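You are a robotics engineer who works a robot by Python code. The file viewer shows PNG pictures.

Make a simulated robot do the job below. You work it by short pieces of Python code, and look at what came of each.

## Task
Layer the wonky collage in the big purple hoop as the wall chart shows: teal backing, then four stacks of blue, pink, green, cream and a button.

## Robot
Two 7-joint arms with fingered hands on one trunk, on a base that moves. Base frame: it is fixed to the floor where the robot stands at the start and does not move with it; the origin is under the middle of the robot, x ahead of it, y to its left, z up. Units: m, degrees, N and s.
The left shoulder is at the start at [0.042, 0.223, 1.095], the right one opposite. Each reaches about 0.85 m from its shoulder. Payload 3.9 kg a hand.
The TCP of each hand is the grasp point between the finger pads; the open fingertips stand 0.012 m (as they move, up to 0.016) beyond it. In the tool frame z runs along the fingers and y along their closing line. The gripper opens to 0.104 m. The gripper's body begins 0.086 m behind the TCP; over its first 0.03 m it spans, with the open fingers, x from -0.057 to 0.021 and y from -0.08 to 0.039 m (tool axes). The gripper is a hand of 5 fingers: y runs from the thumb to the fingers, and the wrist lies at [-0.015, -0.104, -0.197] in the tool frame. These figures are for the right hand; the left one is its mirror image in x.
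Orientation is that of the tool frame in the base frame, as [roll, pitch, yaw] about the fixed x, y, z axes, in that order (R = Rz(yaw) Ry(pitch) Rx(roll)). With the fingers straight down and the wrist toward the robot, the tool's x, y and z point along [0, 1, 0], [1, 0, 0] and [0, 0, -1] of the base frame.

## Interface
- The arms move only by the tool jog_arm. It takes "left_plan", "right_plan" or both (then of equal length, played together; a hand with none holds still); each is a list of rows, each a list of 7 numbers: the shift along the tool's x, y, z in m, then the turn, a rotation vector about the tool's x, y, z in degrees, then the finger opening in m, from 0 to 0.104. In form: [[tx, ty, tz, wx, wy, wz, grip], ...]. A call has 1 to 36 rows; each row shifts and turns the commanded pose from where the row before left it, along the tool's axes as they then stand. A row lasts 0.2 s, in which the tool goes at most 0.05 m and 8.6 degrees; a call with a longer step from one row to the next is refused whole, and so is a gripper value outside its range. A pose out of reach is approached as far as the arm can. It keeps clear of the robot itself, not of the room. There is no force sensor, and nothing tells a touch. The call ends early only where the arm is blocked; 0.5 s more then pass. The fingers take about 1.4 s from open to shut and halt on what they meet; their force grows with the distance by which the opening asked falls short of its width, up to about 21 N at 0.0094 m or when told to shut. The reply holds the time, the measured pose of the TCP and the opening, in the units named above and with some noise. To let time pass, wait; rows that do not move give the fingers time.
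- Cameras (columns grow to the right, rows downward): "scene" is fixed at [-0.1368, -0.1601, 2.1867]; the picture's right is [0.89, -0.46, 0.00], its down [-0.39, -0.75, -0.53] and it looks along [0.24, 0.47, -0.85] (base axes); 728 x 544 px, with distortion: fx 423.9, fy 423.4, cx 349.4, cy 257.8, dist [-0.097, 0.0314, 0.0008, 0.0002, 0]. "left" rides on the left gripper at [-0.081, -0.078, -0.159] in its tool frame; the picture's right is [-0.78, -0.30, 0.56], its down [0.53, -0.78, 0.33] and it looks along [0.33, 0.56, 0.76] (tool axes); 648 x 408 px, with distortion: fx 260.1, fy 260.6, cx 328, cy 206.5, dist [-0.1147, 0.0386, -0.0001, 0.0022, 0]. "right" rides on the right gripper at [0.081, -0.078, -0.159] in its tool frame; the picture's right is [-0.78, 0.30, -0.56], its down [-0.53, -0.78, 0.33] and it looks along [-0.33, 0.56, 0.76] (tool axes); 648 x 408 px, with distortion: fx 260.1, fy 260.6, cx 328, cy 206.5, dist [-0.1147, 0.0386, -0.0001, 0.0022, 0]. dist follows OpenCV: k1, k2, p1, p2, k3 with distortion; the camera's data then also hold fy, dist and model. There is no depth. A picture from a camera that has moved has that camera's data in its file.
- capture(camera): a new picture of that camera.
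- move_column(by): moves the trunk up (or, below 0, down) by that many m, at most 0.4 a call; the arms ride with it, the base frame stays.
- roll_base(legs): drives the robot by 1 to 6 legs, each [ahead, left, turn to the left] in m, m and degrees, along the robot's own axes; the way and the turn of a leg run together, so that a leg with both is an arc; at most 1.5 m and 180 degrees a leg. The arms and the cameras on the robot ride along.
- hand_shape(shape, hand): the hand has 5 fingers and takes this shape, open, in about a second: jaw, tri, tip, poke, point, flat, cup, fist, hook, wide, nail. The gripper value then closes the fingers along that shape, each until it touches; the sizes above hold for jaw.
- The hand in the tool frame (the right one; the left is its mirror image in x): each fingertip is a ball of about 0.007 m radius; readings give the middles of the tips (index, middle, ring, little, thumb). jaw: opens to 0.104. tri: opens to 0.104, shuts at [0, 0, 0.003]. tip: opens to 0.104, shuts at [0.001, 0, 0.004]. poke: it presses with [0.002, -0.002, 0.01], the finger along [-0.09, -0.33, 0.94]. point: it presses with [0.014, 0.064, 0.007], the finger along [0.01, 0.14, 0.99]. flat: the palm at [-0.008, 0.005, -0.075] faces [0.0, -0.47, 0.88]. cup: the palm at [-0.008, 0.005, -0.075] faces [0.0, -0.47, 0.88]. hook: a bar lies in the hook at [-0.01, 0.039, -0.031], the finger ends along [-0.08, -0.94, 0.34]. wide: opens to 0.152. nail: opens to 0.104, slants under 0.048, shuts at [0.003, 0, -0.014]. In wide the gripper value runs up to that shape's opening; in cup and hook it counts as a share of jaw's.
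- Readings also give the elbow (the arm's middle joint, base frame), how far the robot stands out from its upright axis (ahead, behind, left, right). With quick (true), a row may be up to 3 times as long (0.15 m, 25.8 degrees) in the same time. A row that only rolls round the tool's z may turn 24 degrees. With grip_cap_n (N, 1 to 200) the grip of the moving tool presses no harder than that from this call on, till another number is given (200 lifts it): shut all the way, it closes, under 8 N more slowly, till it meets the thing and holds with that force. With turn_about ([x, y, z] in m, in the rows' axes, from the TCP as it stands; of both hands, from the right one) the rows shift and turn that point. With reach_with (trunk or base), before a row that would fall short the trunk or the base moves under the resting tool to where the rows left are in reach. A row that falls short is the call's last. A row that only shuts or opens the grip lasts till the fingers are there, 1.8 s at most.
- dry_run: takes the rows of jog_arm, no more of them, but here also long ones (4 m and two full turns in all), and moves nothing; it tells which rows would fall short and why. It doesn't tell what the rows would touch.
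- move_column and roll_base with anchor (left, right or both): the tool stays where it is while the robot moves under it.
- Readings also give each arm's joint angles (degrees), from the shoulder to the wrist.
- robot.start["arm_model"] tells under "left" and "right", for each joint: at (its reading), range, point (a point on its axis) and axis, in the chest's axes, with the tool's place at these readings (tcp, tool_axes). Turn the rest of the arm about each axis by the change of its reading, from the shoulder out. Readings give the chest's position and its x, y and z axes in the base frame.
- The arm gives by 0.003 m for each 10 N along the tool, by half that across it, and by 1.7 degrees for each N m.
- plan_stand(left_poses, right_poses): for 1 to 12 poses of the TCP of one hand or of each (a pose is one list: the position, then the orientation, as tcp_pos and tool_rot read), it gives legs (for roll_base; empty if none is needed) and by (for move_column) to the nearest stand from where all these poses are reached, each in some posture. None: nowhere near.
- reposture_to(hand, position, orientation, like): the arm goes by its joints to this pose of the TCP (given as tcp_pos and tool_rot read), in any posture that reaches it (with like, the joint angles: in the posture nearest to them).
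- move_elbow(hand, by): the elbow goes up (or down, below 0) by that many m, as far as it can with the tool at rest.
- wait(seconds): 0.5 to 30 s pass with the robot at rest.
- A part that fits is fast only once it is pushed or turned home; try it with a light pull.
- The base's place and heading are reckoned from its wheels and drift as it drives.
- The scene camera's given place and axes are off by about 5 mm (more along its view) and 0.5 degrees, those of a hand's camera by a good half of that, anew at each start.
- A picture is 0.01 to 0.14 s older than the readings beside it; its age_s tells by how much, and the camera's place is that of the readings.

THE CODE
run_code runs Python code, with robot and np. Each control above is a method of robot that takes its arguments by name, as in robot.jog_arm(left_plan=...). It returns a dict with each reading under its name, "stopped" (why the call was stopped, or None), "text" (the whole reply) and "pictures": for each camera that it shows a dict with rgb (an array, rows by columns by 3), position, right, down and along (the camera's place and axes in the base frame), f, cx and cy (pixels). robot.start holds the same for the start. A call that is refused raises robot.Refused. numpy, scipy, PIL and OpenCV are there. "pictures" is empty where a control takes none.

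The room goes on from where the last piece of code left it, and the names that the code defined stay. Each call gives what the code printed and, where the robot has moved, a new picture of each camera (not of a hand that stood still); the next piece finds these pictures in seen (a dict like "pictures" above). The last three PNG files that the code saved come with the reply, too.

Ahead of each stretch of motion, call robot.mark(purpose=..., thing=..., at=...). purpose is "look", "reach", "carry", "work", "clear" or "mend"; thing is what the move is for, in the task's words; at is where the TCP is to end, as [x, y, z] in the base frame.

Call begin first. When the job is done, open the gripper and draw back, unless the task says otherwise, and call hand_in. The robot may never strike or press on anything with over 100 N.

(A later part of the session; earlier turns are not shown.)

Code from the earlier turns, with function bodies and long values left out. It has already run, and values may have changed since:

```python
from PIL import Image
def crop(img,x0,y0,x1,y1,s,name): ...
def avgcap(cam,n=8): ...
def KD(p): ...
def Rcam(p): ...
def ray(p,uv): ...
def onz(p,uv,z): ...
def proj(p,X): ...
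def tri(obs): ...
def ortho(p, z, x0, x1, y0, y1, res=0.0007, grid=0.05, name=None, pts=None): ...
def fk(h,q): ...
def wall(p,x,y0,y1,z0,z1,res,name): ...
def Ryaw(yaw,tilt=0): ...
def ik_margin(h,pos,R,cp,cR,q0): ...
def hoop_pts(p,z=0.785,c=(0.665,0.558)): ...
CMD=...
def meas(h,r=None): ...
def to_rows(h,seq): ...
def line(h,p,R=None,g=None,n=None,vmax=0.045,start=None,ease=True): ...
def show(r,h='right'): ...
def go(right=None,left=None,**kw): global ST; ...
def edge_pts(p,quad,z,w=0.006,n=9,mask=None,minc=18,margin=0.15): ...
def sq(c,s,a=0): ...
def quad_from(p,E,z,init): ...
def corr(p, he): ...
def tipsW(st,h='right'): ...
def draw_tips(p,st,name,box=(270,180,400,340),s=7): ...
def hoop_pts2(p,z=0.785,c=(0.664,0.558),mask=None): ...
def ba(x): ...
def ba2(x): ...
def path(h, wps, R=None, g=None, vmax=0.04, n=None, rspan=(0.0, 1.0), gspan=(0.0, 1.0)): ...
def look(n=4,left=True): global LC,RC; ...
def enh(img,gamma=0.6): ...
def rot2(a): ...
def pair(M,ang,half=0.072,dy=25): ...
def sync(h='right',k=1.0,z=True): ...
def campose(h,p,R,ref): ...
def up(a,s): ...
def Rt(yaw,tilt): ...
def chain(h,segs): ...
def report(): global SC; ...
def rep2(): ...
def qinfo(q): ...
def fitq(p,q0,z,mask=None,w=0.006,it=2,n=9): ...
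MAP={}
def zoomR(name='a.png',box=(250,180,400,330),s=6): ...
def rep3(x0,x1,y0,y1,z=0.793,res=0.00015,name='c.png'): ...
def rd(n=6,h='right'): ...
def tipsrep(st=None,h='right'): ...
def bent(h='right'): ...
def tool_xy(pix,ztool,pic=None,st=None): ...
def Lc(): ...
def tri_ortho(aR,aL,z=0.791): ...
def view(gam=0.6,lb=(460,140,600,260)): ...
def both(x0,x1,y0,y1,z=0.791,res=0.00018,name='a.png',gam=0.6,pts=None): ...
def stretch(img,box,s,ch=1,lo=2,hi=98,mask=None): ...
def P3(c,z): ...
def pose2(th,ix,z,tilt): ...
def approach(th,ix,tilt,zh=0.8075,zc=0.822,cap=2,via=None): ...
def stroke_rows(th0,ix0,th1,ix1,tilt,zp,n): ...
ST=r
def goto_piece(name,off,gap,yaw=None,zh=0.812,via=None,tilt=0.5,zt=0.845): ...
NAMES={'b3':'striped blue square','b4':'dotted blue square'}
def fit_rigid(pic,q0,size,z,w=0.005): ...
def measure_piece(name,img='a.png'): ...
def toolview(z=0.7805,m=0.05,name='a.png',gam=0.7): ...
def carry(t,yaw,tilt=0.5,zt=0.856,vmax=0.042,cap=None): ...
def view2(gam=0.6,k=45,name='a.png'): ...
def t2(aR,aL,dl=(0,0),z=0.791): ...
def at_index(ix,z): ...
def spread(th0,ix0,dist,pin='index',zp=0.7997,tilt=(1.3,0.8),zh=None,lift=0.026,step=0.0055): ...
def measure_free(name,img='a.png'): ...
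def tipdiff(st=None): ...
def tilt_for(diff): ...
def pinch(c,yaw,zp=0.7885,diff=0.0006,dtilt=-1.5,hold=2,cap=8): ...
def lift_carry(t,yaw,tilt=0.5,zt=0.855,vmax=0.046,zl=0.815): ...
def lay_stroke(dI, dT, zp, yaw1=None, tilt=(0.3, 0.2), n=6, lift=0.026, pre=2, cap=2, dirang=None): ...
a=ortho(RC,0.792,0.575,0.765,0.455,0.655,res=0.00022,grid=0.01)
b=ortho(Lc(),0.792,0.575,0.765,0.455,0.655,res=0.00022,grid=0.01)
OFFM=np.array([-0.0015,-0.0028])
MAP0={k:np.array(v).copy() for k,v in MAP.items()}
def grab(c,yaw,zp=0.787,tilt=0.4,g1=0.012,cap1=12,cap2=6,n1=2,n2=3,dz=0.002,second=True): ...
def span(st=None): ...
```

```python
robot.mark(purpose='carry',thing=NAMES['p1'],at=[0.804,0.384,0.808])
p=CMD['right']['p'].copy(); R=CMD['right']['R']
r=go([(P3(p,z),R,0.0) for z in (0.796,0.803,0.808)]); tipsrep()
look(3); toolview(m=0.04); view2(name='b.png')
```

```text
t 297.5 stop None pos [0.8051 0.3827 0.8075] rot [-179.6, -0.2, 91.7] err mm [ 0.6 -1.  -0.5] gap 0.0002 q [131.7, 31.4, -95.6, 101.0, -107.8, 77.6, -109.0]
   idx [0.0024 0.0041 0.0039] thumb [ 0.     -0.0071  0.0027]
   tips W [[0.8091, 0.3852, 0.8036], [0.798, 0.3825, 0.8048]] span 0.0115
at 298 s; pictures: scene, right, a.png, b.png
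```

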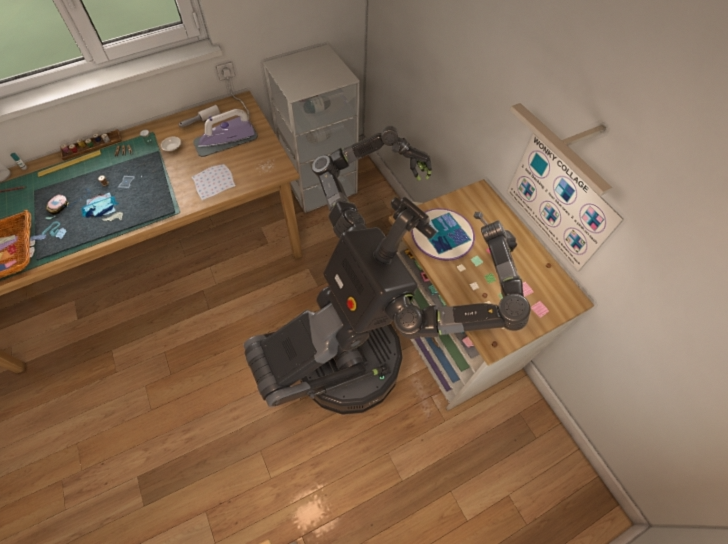

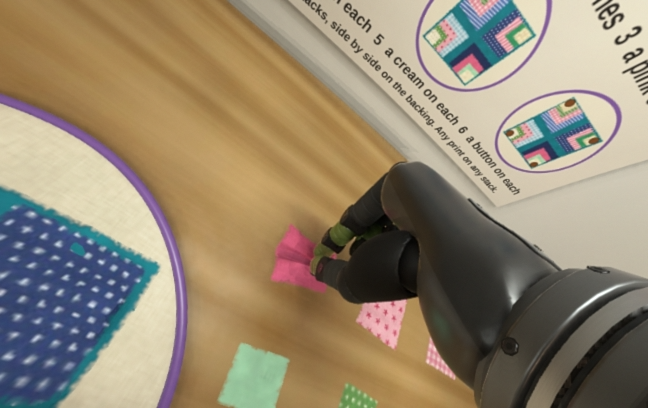

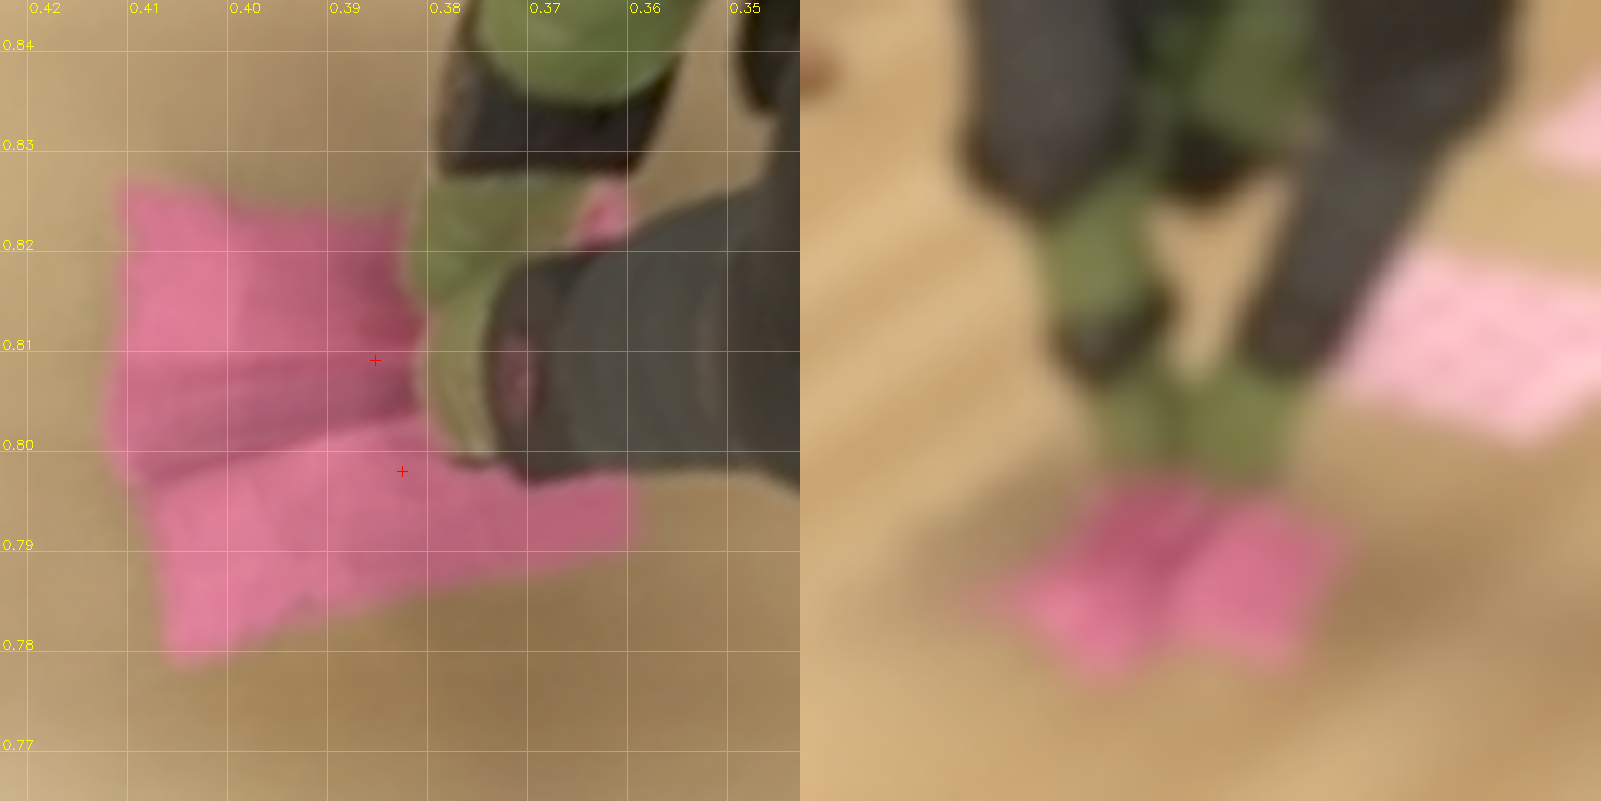

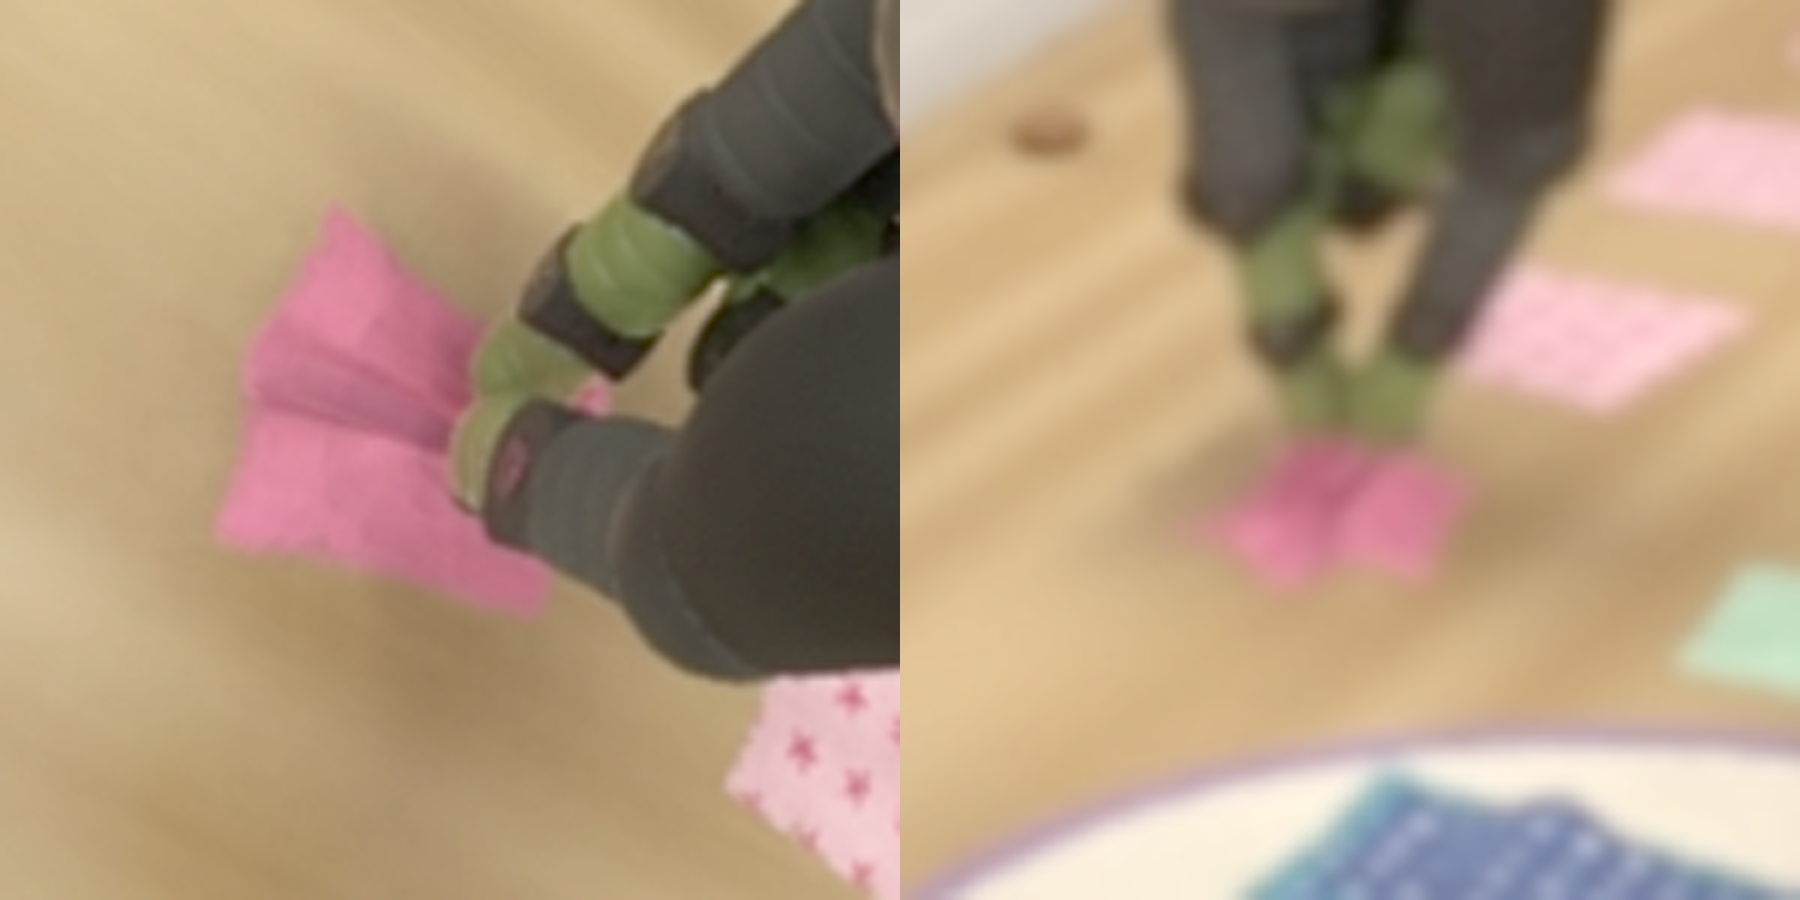

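```python
look(10)
a=ortho(RC,0.7805,0.77,0.84,0.35,0.42,res=0.00008,grid=0.0)
g=a[...,0].astype(float)+a[...,2].astype(float)
lo,hi=np.percentile(g[200:750,120:480],[1,99.5]); g=np.clip((g-lo)/(hi-lo),0,1)
b=ortho(Lc(),0.7805,0.77,0.84,0.35,0.42,res=0.00008,grid=0.01)
Image.fromarray(np.hstack([np.dstack([g*255]*3).astype(np.uint8),b])).save('a.png')
print(RC['position'])
```

```text
[0.72721792 0.46305397 0.96615973]
at 298 s; pictures: a.png
```

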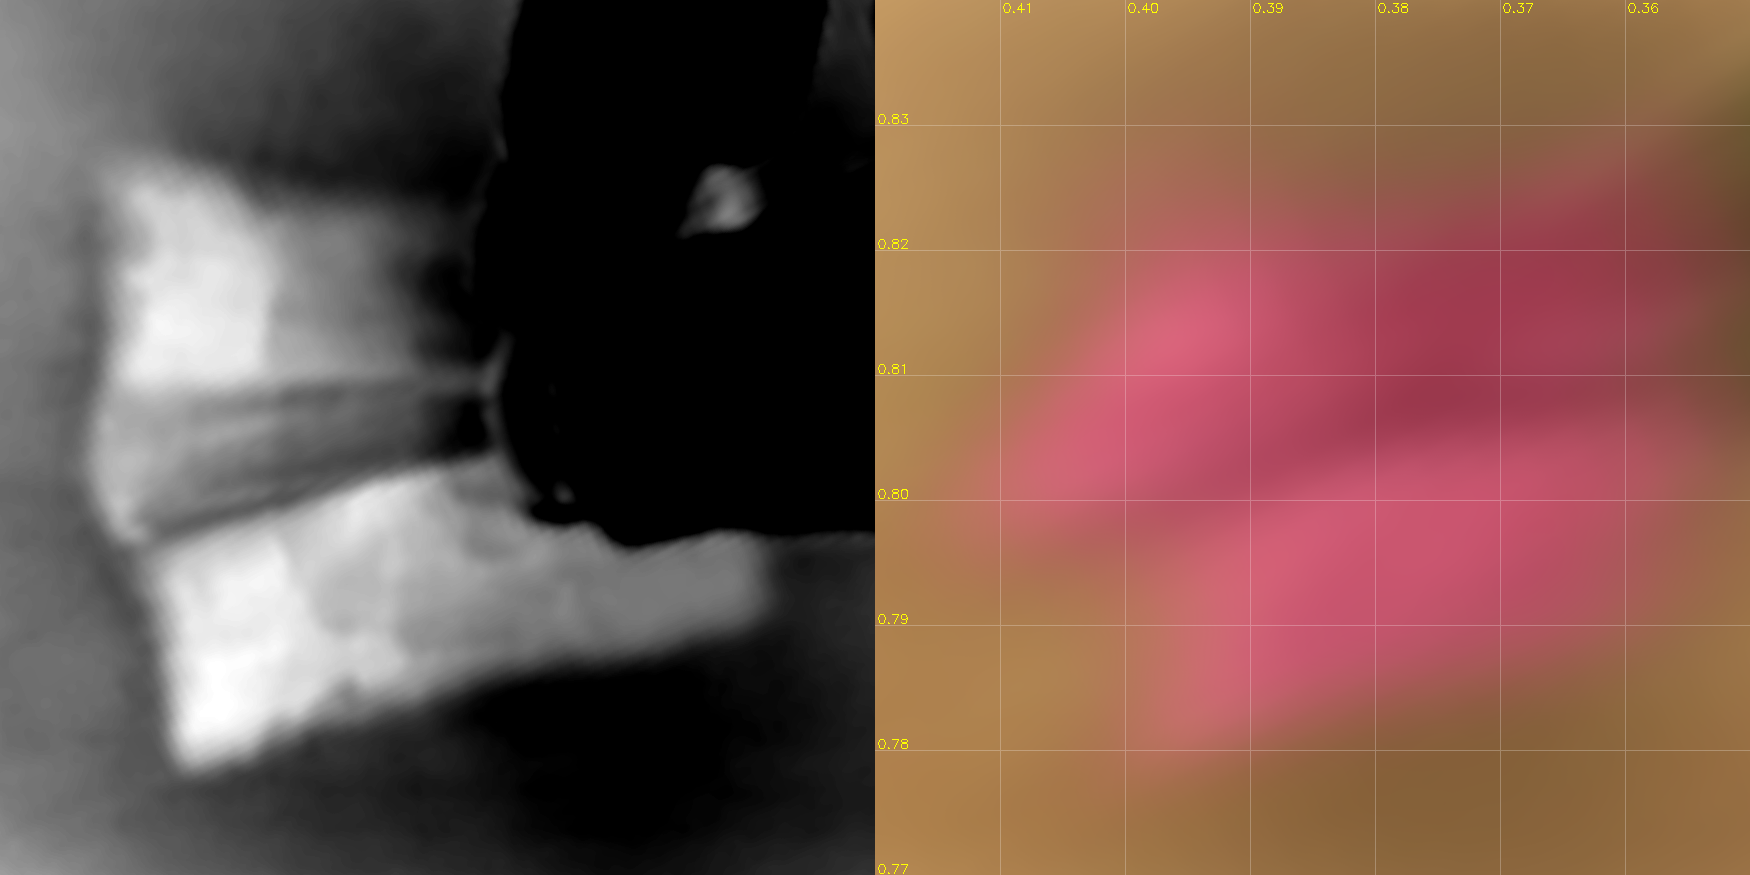

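```python
robot.mark(purpose='mend',thing=NAMES['p1'],at=[0.803,0.385,0.7895])
sync('right'); R=Rt(96,0.2); c=np.array([0.8036,0.3848]); g=0.0205
seq=[(P3(c,0.807),Rt(94,0.3),0.012),(P3(c,0.804),R,g),(P3(c,0.799),R,g),(P3(c,0.793),R,g),(P3(c,0.7895),R,g),(P3(c,0.7895),R,g)]
r=go(seq,grip_cap_n=6); tipsrep()
look(2); toolview(m=0.04)
```

```text
t 299.3 stop None pos [0.803  0.3853 0.792 ] rot [179.9, 0.2, 96.1] err mm [-0.6  0.5  2.5] gap 0.0223 q [129.7, 32.5, -95.9, 102.3, -109.4, 74.3, -112.3]
   idx [-0.0003  0.0158  0.0038] thumb [-0.0003 -0.0191  0.003 ]
   tips W [[0.8188, 0.3867, 0.7882], [0.784, 0.383, 0.789]] span 0.0349
at 299 s; pictures: scene, right, a.png
```

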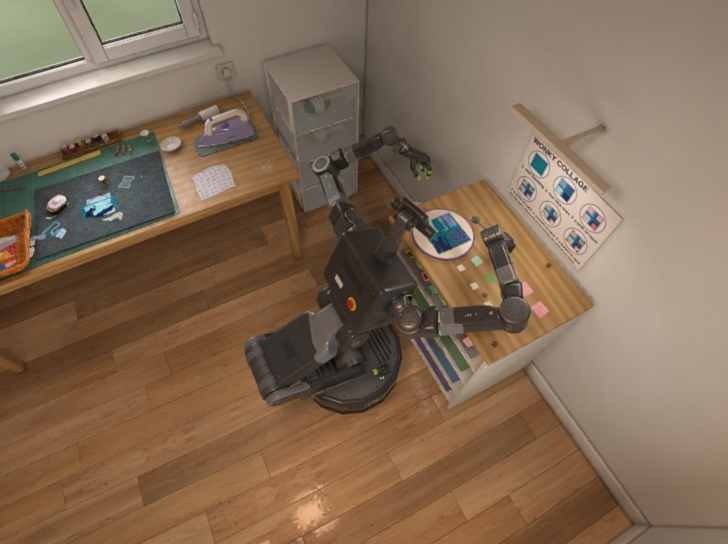

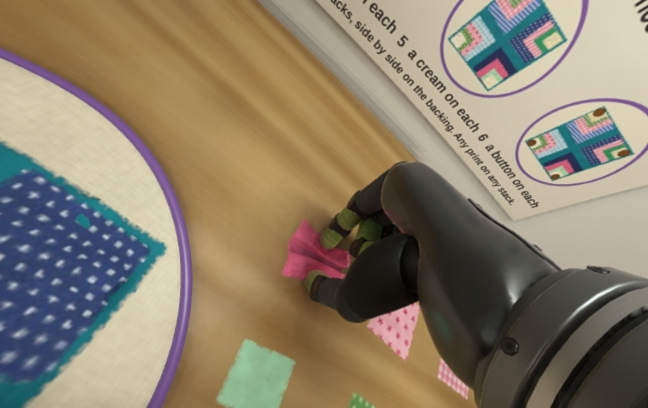

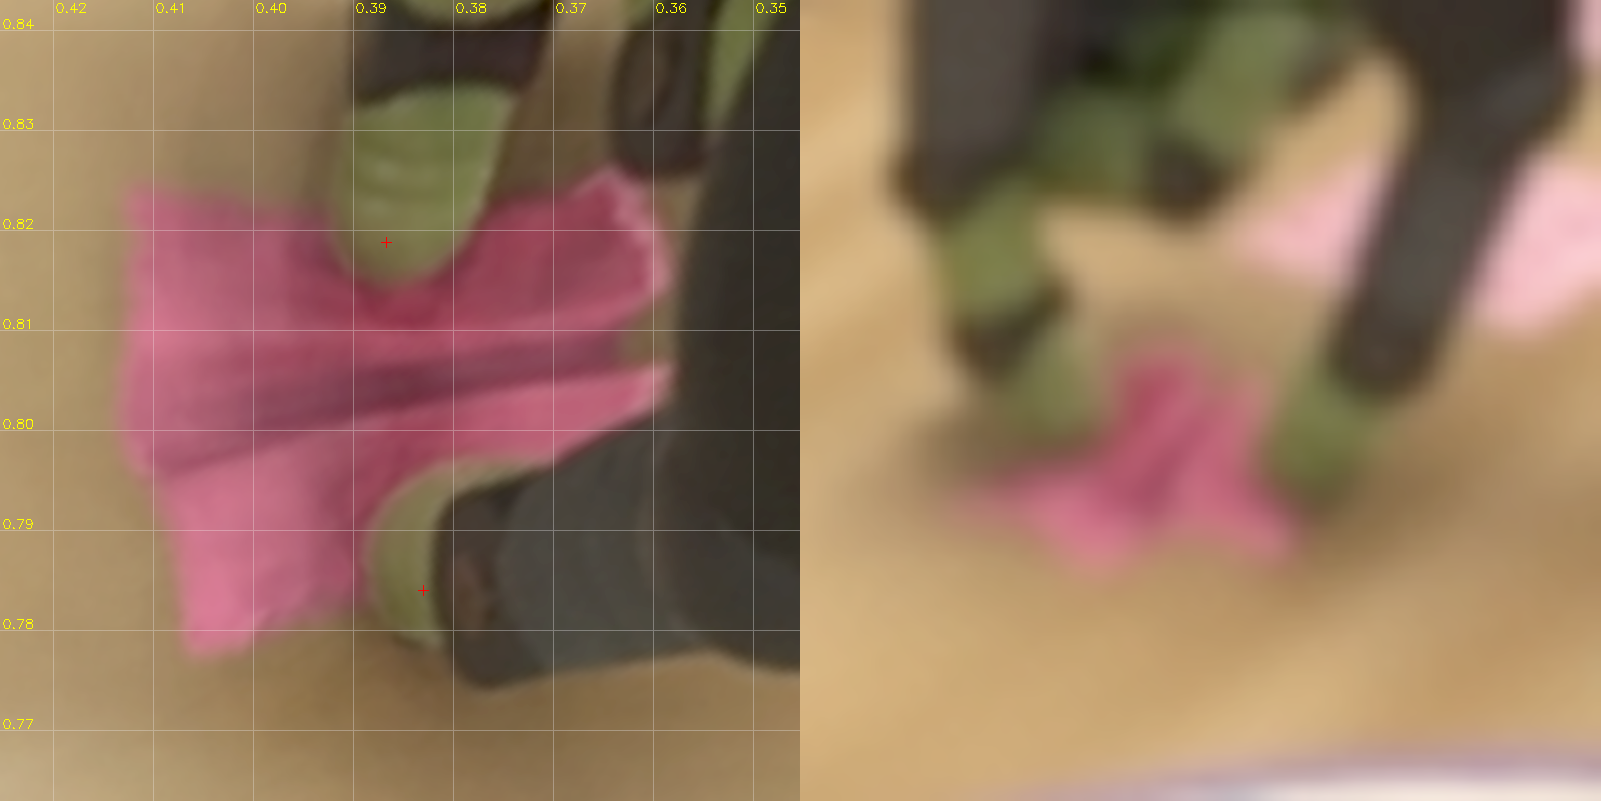

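```python
p=CMD['right']['p'].copy(); R=CMD['right']['R']
r=go([(p+[0,0,1e-5*i],R,0.0) for i in range(1,5)],grip_cap_n=6); tipsrep()
look(2); toolview(m=0.04)
```

```text
t 300.6 stop None pos [0.8044 0.3867 0.7941] rot [179.9, 0.2, 96.1] err mm [0.8 1.9 4.6] gap 0.0001 q [129.8, 32.5, -95.8, 102.2, -109.2, 74.4, -112.3]
   idx [0.0014 0.008  0.0049] thumb [ 0.     -0.006   0.0043]
   tips W [[0.8122, 0.3889, 0.7892], [0.7984, 0.386, 0.7898]] span 0.0141
at 301 s; pictures: scene, right, a.png
```

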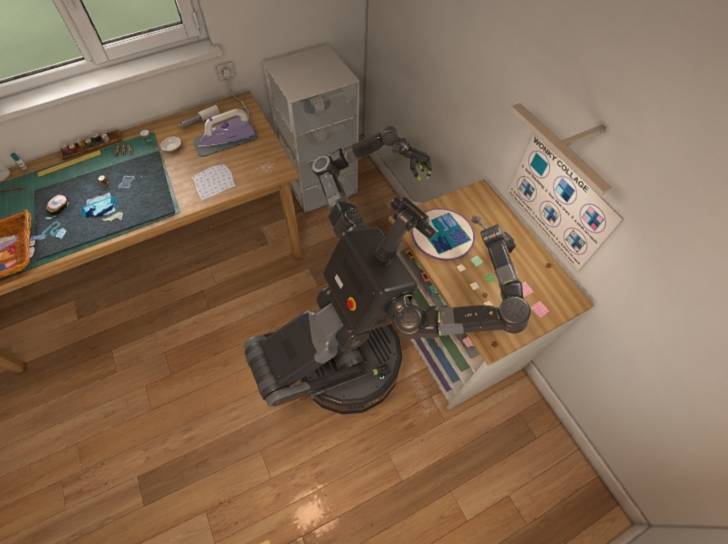

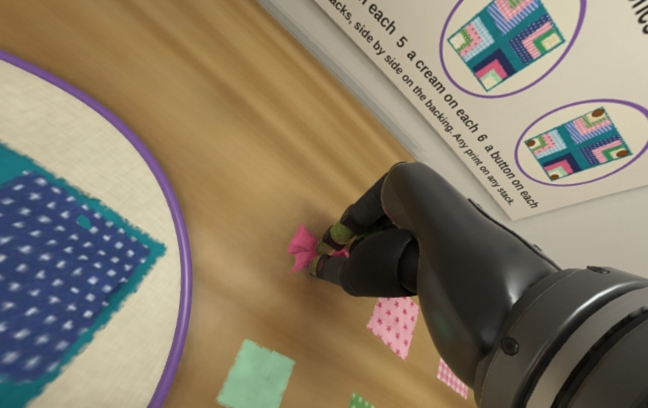

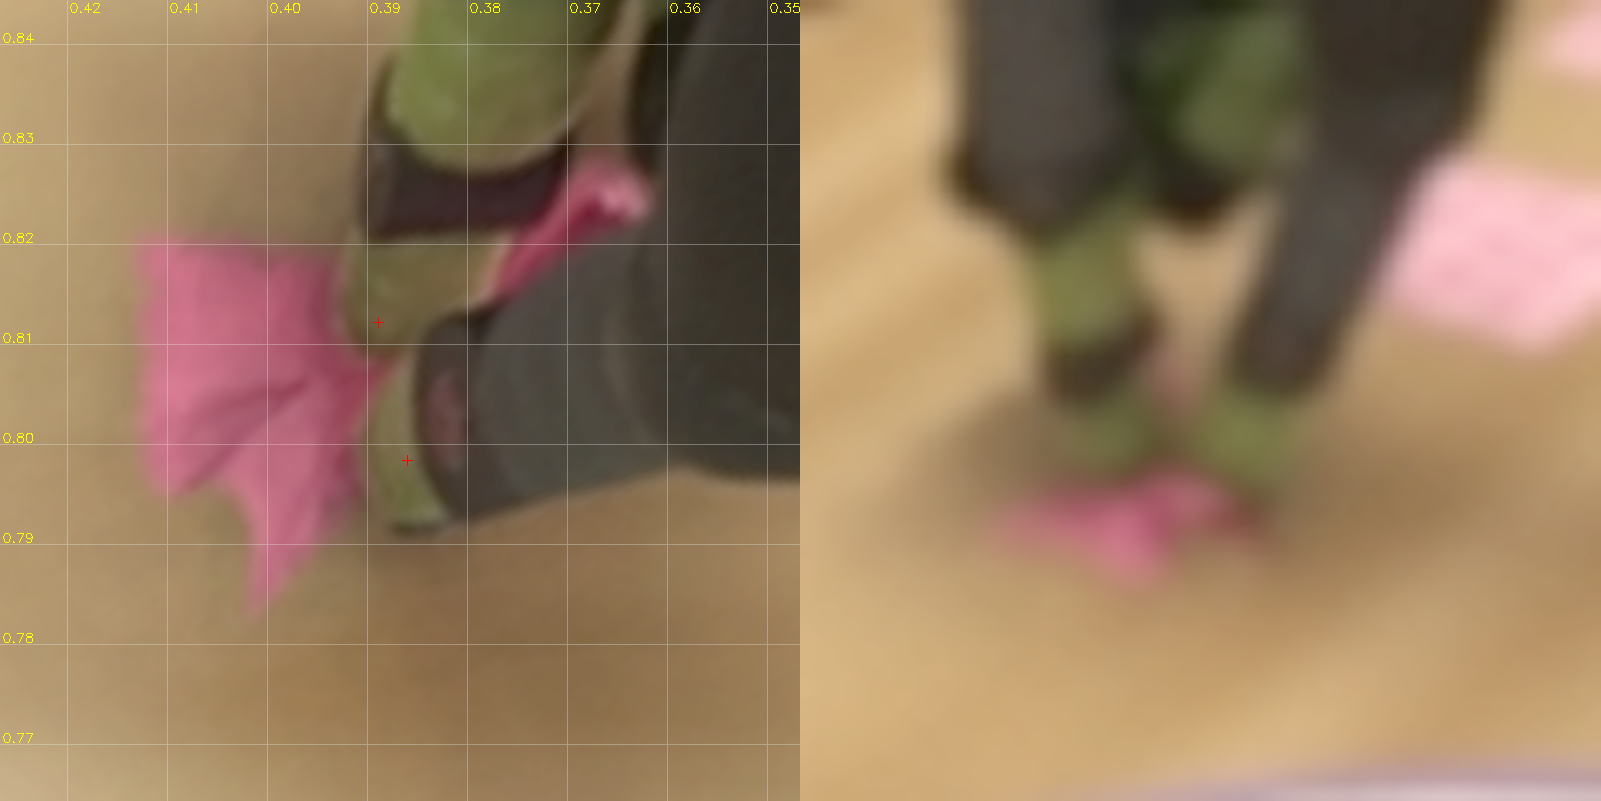

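```python
p=CMD['right']['p'].copy(); R=CMD['right']['R']
r=go([(P3(p,z),R,0.0) for z in (0.7905,0.794,0.801,0.808)]); tipsrep()
look(3); toolview(m=0.04); view2(name='b.png')
```

```text
t 302.0 stop None pos [0.8013 0.385  0.8079] rot [-179.7, 0.3, 96.0] err mm [-2.3  0.2 -0.1] gap 0.0001 q [131.2, 32.3, -94.8, 101.5, -107.2, 75.8, -113.5]
   idx [0.0014 0.0044 0.0039] thumb [-0.0017 -0.0088  0.0053]
   tips W [[0.8055, 0.3868, 0.804], [0.7927, 0.3824, 0.8027]] span 0.0136
at 303 s; pictures: scene, right, a.png, b.png
```

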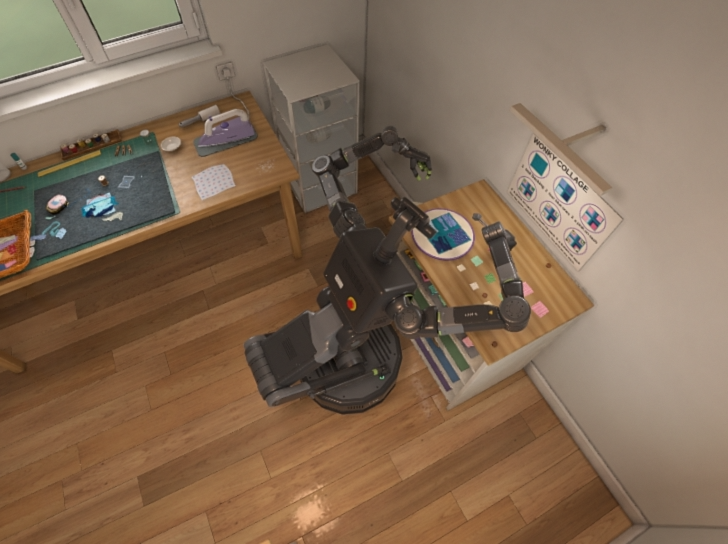

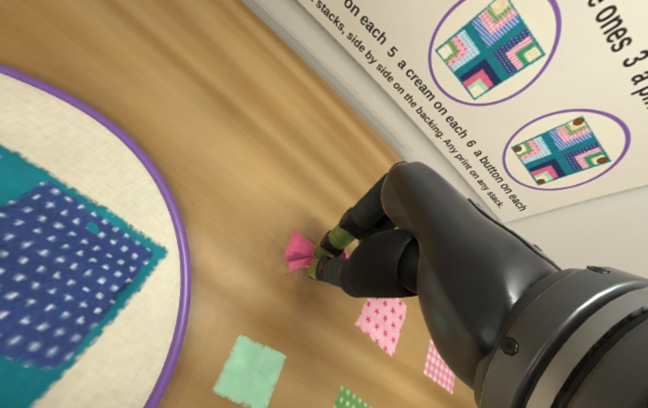

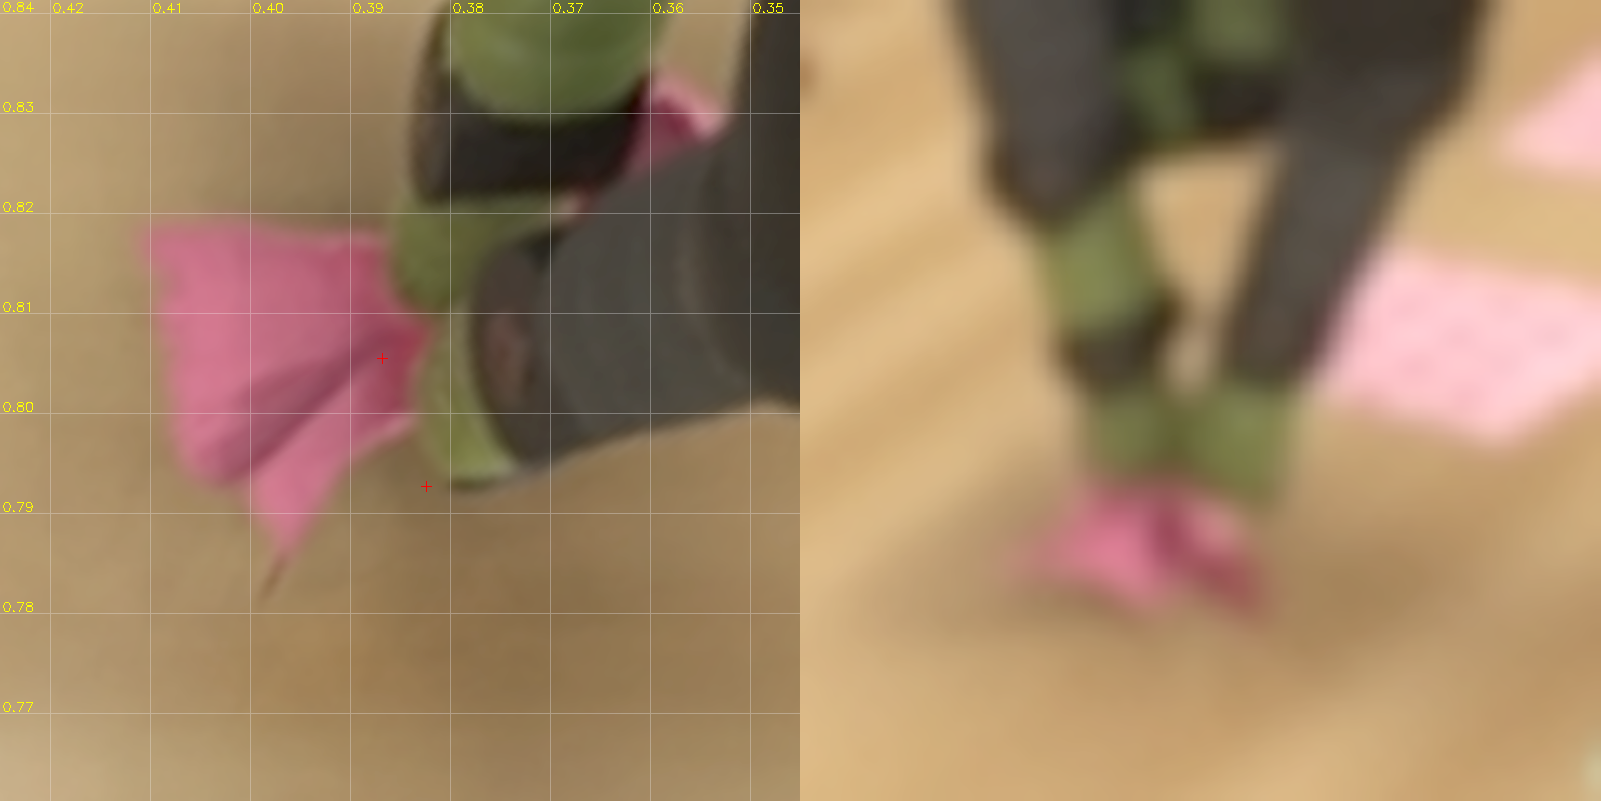

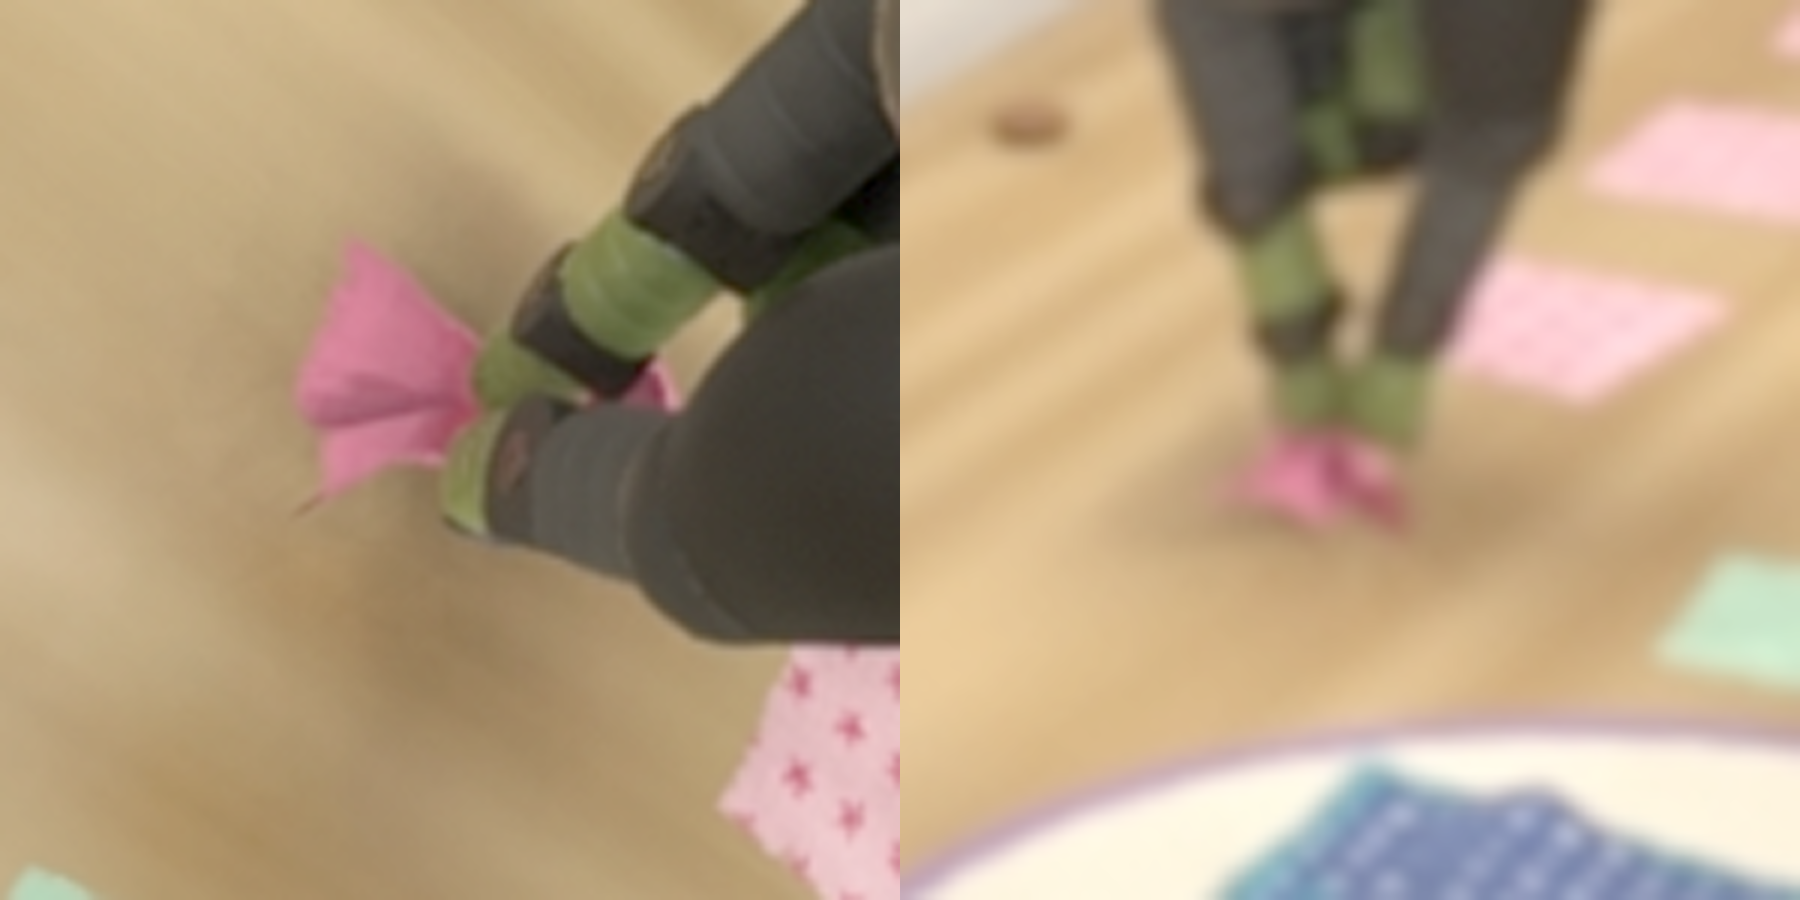

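```python
robot.mark(purpose='carry',thing=NAMES['p1'],at=[0.623,0.505,0.805])
sync('right'); p0=CMD['right']['p'].copy(); t=np.array([0.623,0.505,0.826])
seq=path('right',[p0+[-0.005,0.003,0.02],p0+[-0.045,0.03,0.036],t+[0.04,-0.027,0.012],t],R=Rt(82,0.2),g=0.0,vmax=0.04,rspan=(0.1,0.85))
r=go(seq); tipsrep()
look(3); both(0.575,0.685,0.44,0.57,z=0.792,res=0.0002,name='a.png'); view2(name='b.png')
```

```text
t 304.7 stop None pos [0.6256 0.5047 0.8255] rot [-179.9, -0.1, 82.1] err mm [ 2.6 -0.3 -0.5] gap 0.0001 q [140.1, 9.4, -89.3, 117.8, -97.1, 97.9, -65.3]
   idx [0.0014 0.0044 0.0039] thumb [-0.0002 -0.0091  0.0049]
   tips W [[0.6301, 0.5055, 0.8216], [0.6166, 0.5058, 0.8206]] span 0.0136
at 305 s; pictures: scene, right, a.png, b.png
```

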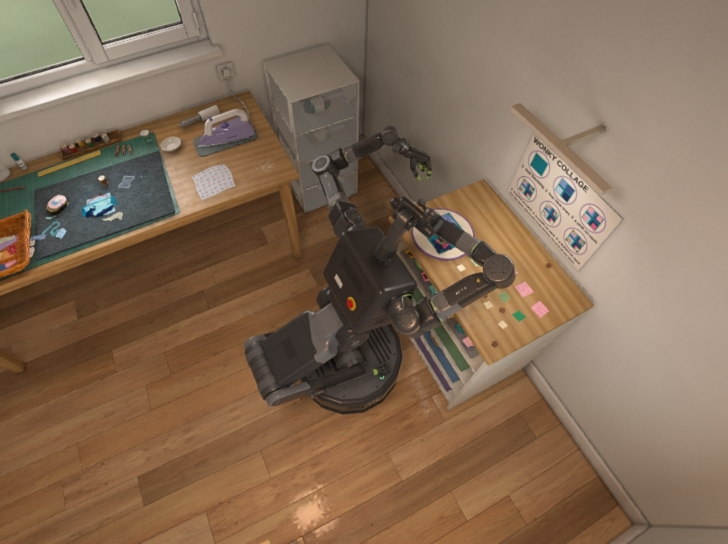

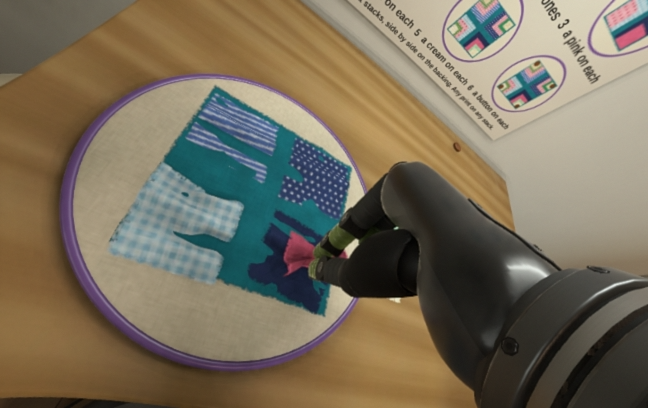

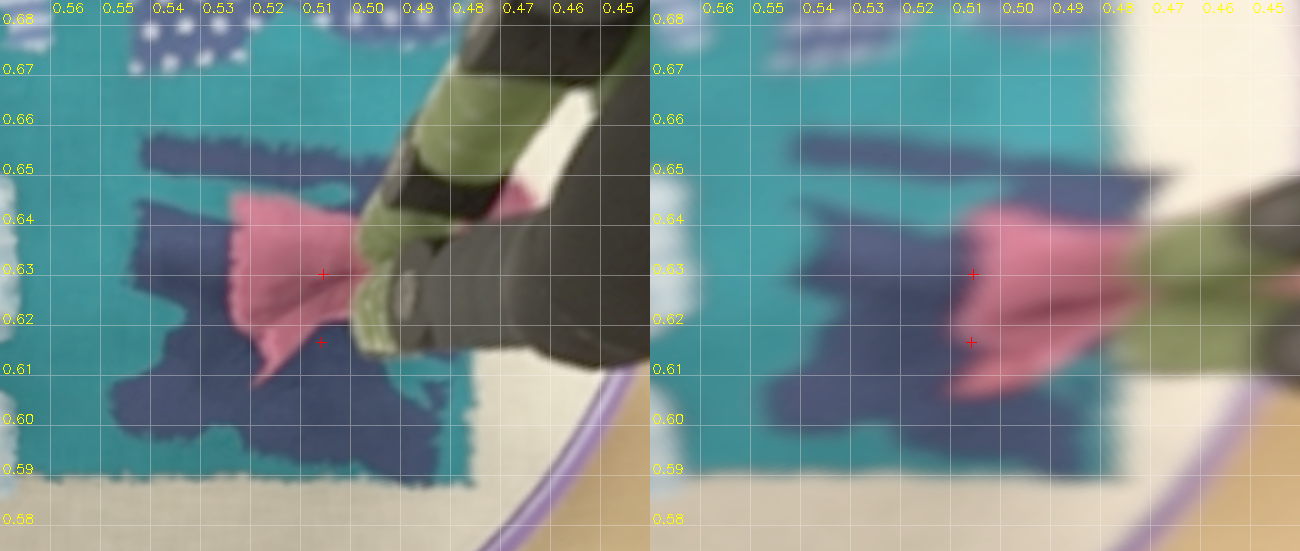

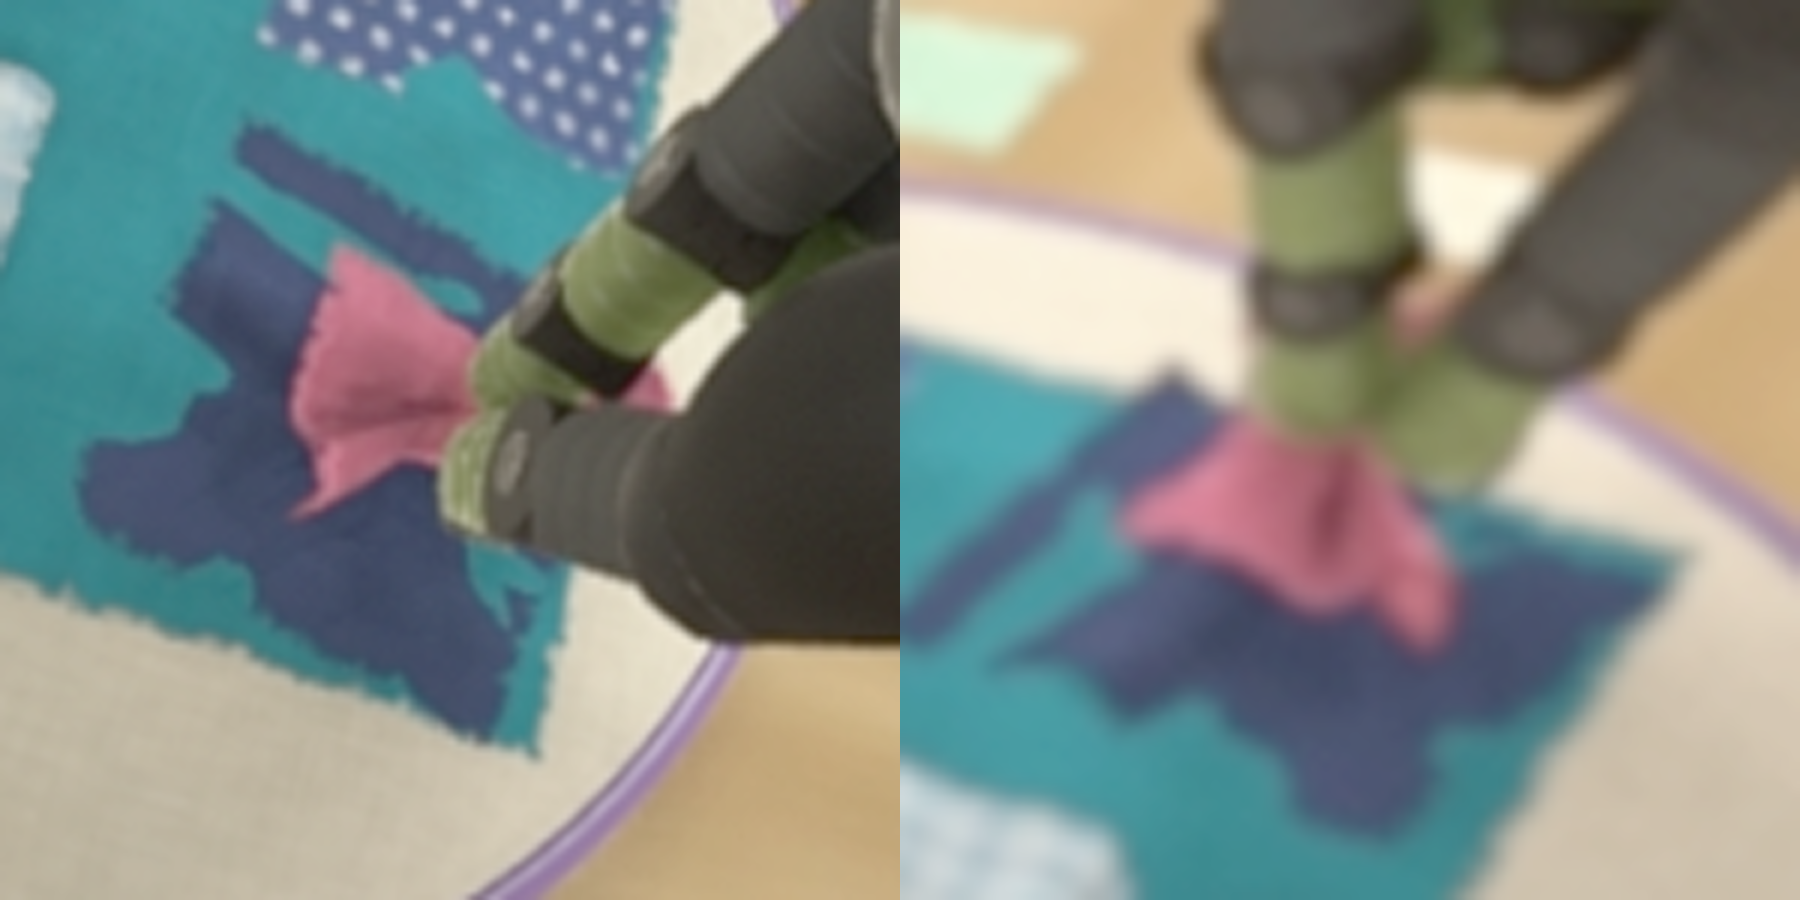

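```python
sync('right'); R=Rt(82,0.2)
W=[(0.627,0.5055,0.820),(0.631,0.5055,0.814),(0.636,0.505,0.809),(0.639,0.505,0.806)]
r=go([(np.array(w),R,0.0) for w in W]); tipsrep()
look(3); both(0.575,0.685,0.44,0.57,z=0.793,res=0.0002,name='a.png'); view2(name='b.png')
```

```text
t 305.9 stop None pos [0.6387 0.5071 0.8072] rot [-179.8, -0.1, 82.1] err mm [-0.3  2.1  1.2] gap 0.0001 q [137.9, 9.3, -91.8, 116.8, -100.2, 96.2, -66.0]
   idx [0.0014 0.0044 0.0039] thumb [-0.0002 -0.0091  0.0049]
   tips W [[0.6432, 0.5079, 0.8033], [0.6296, 0.5082, 0.8023]] span 0.0136
at 306 s; pictures: scene, right, a.png, b.png
```

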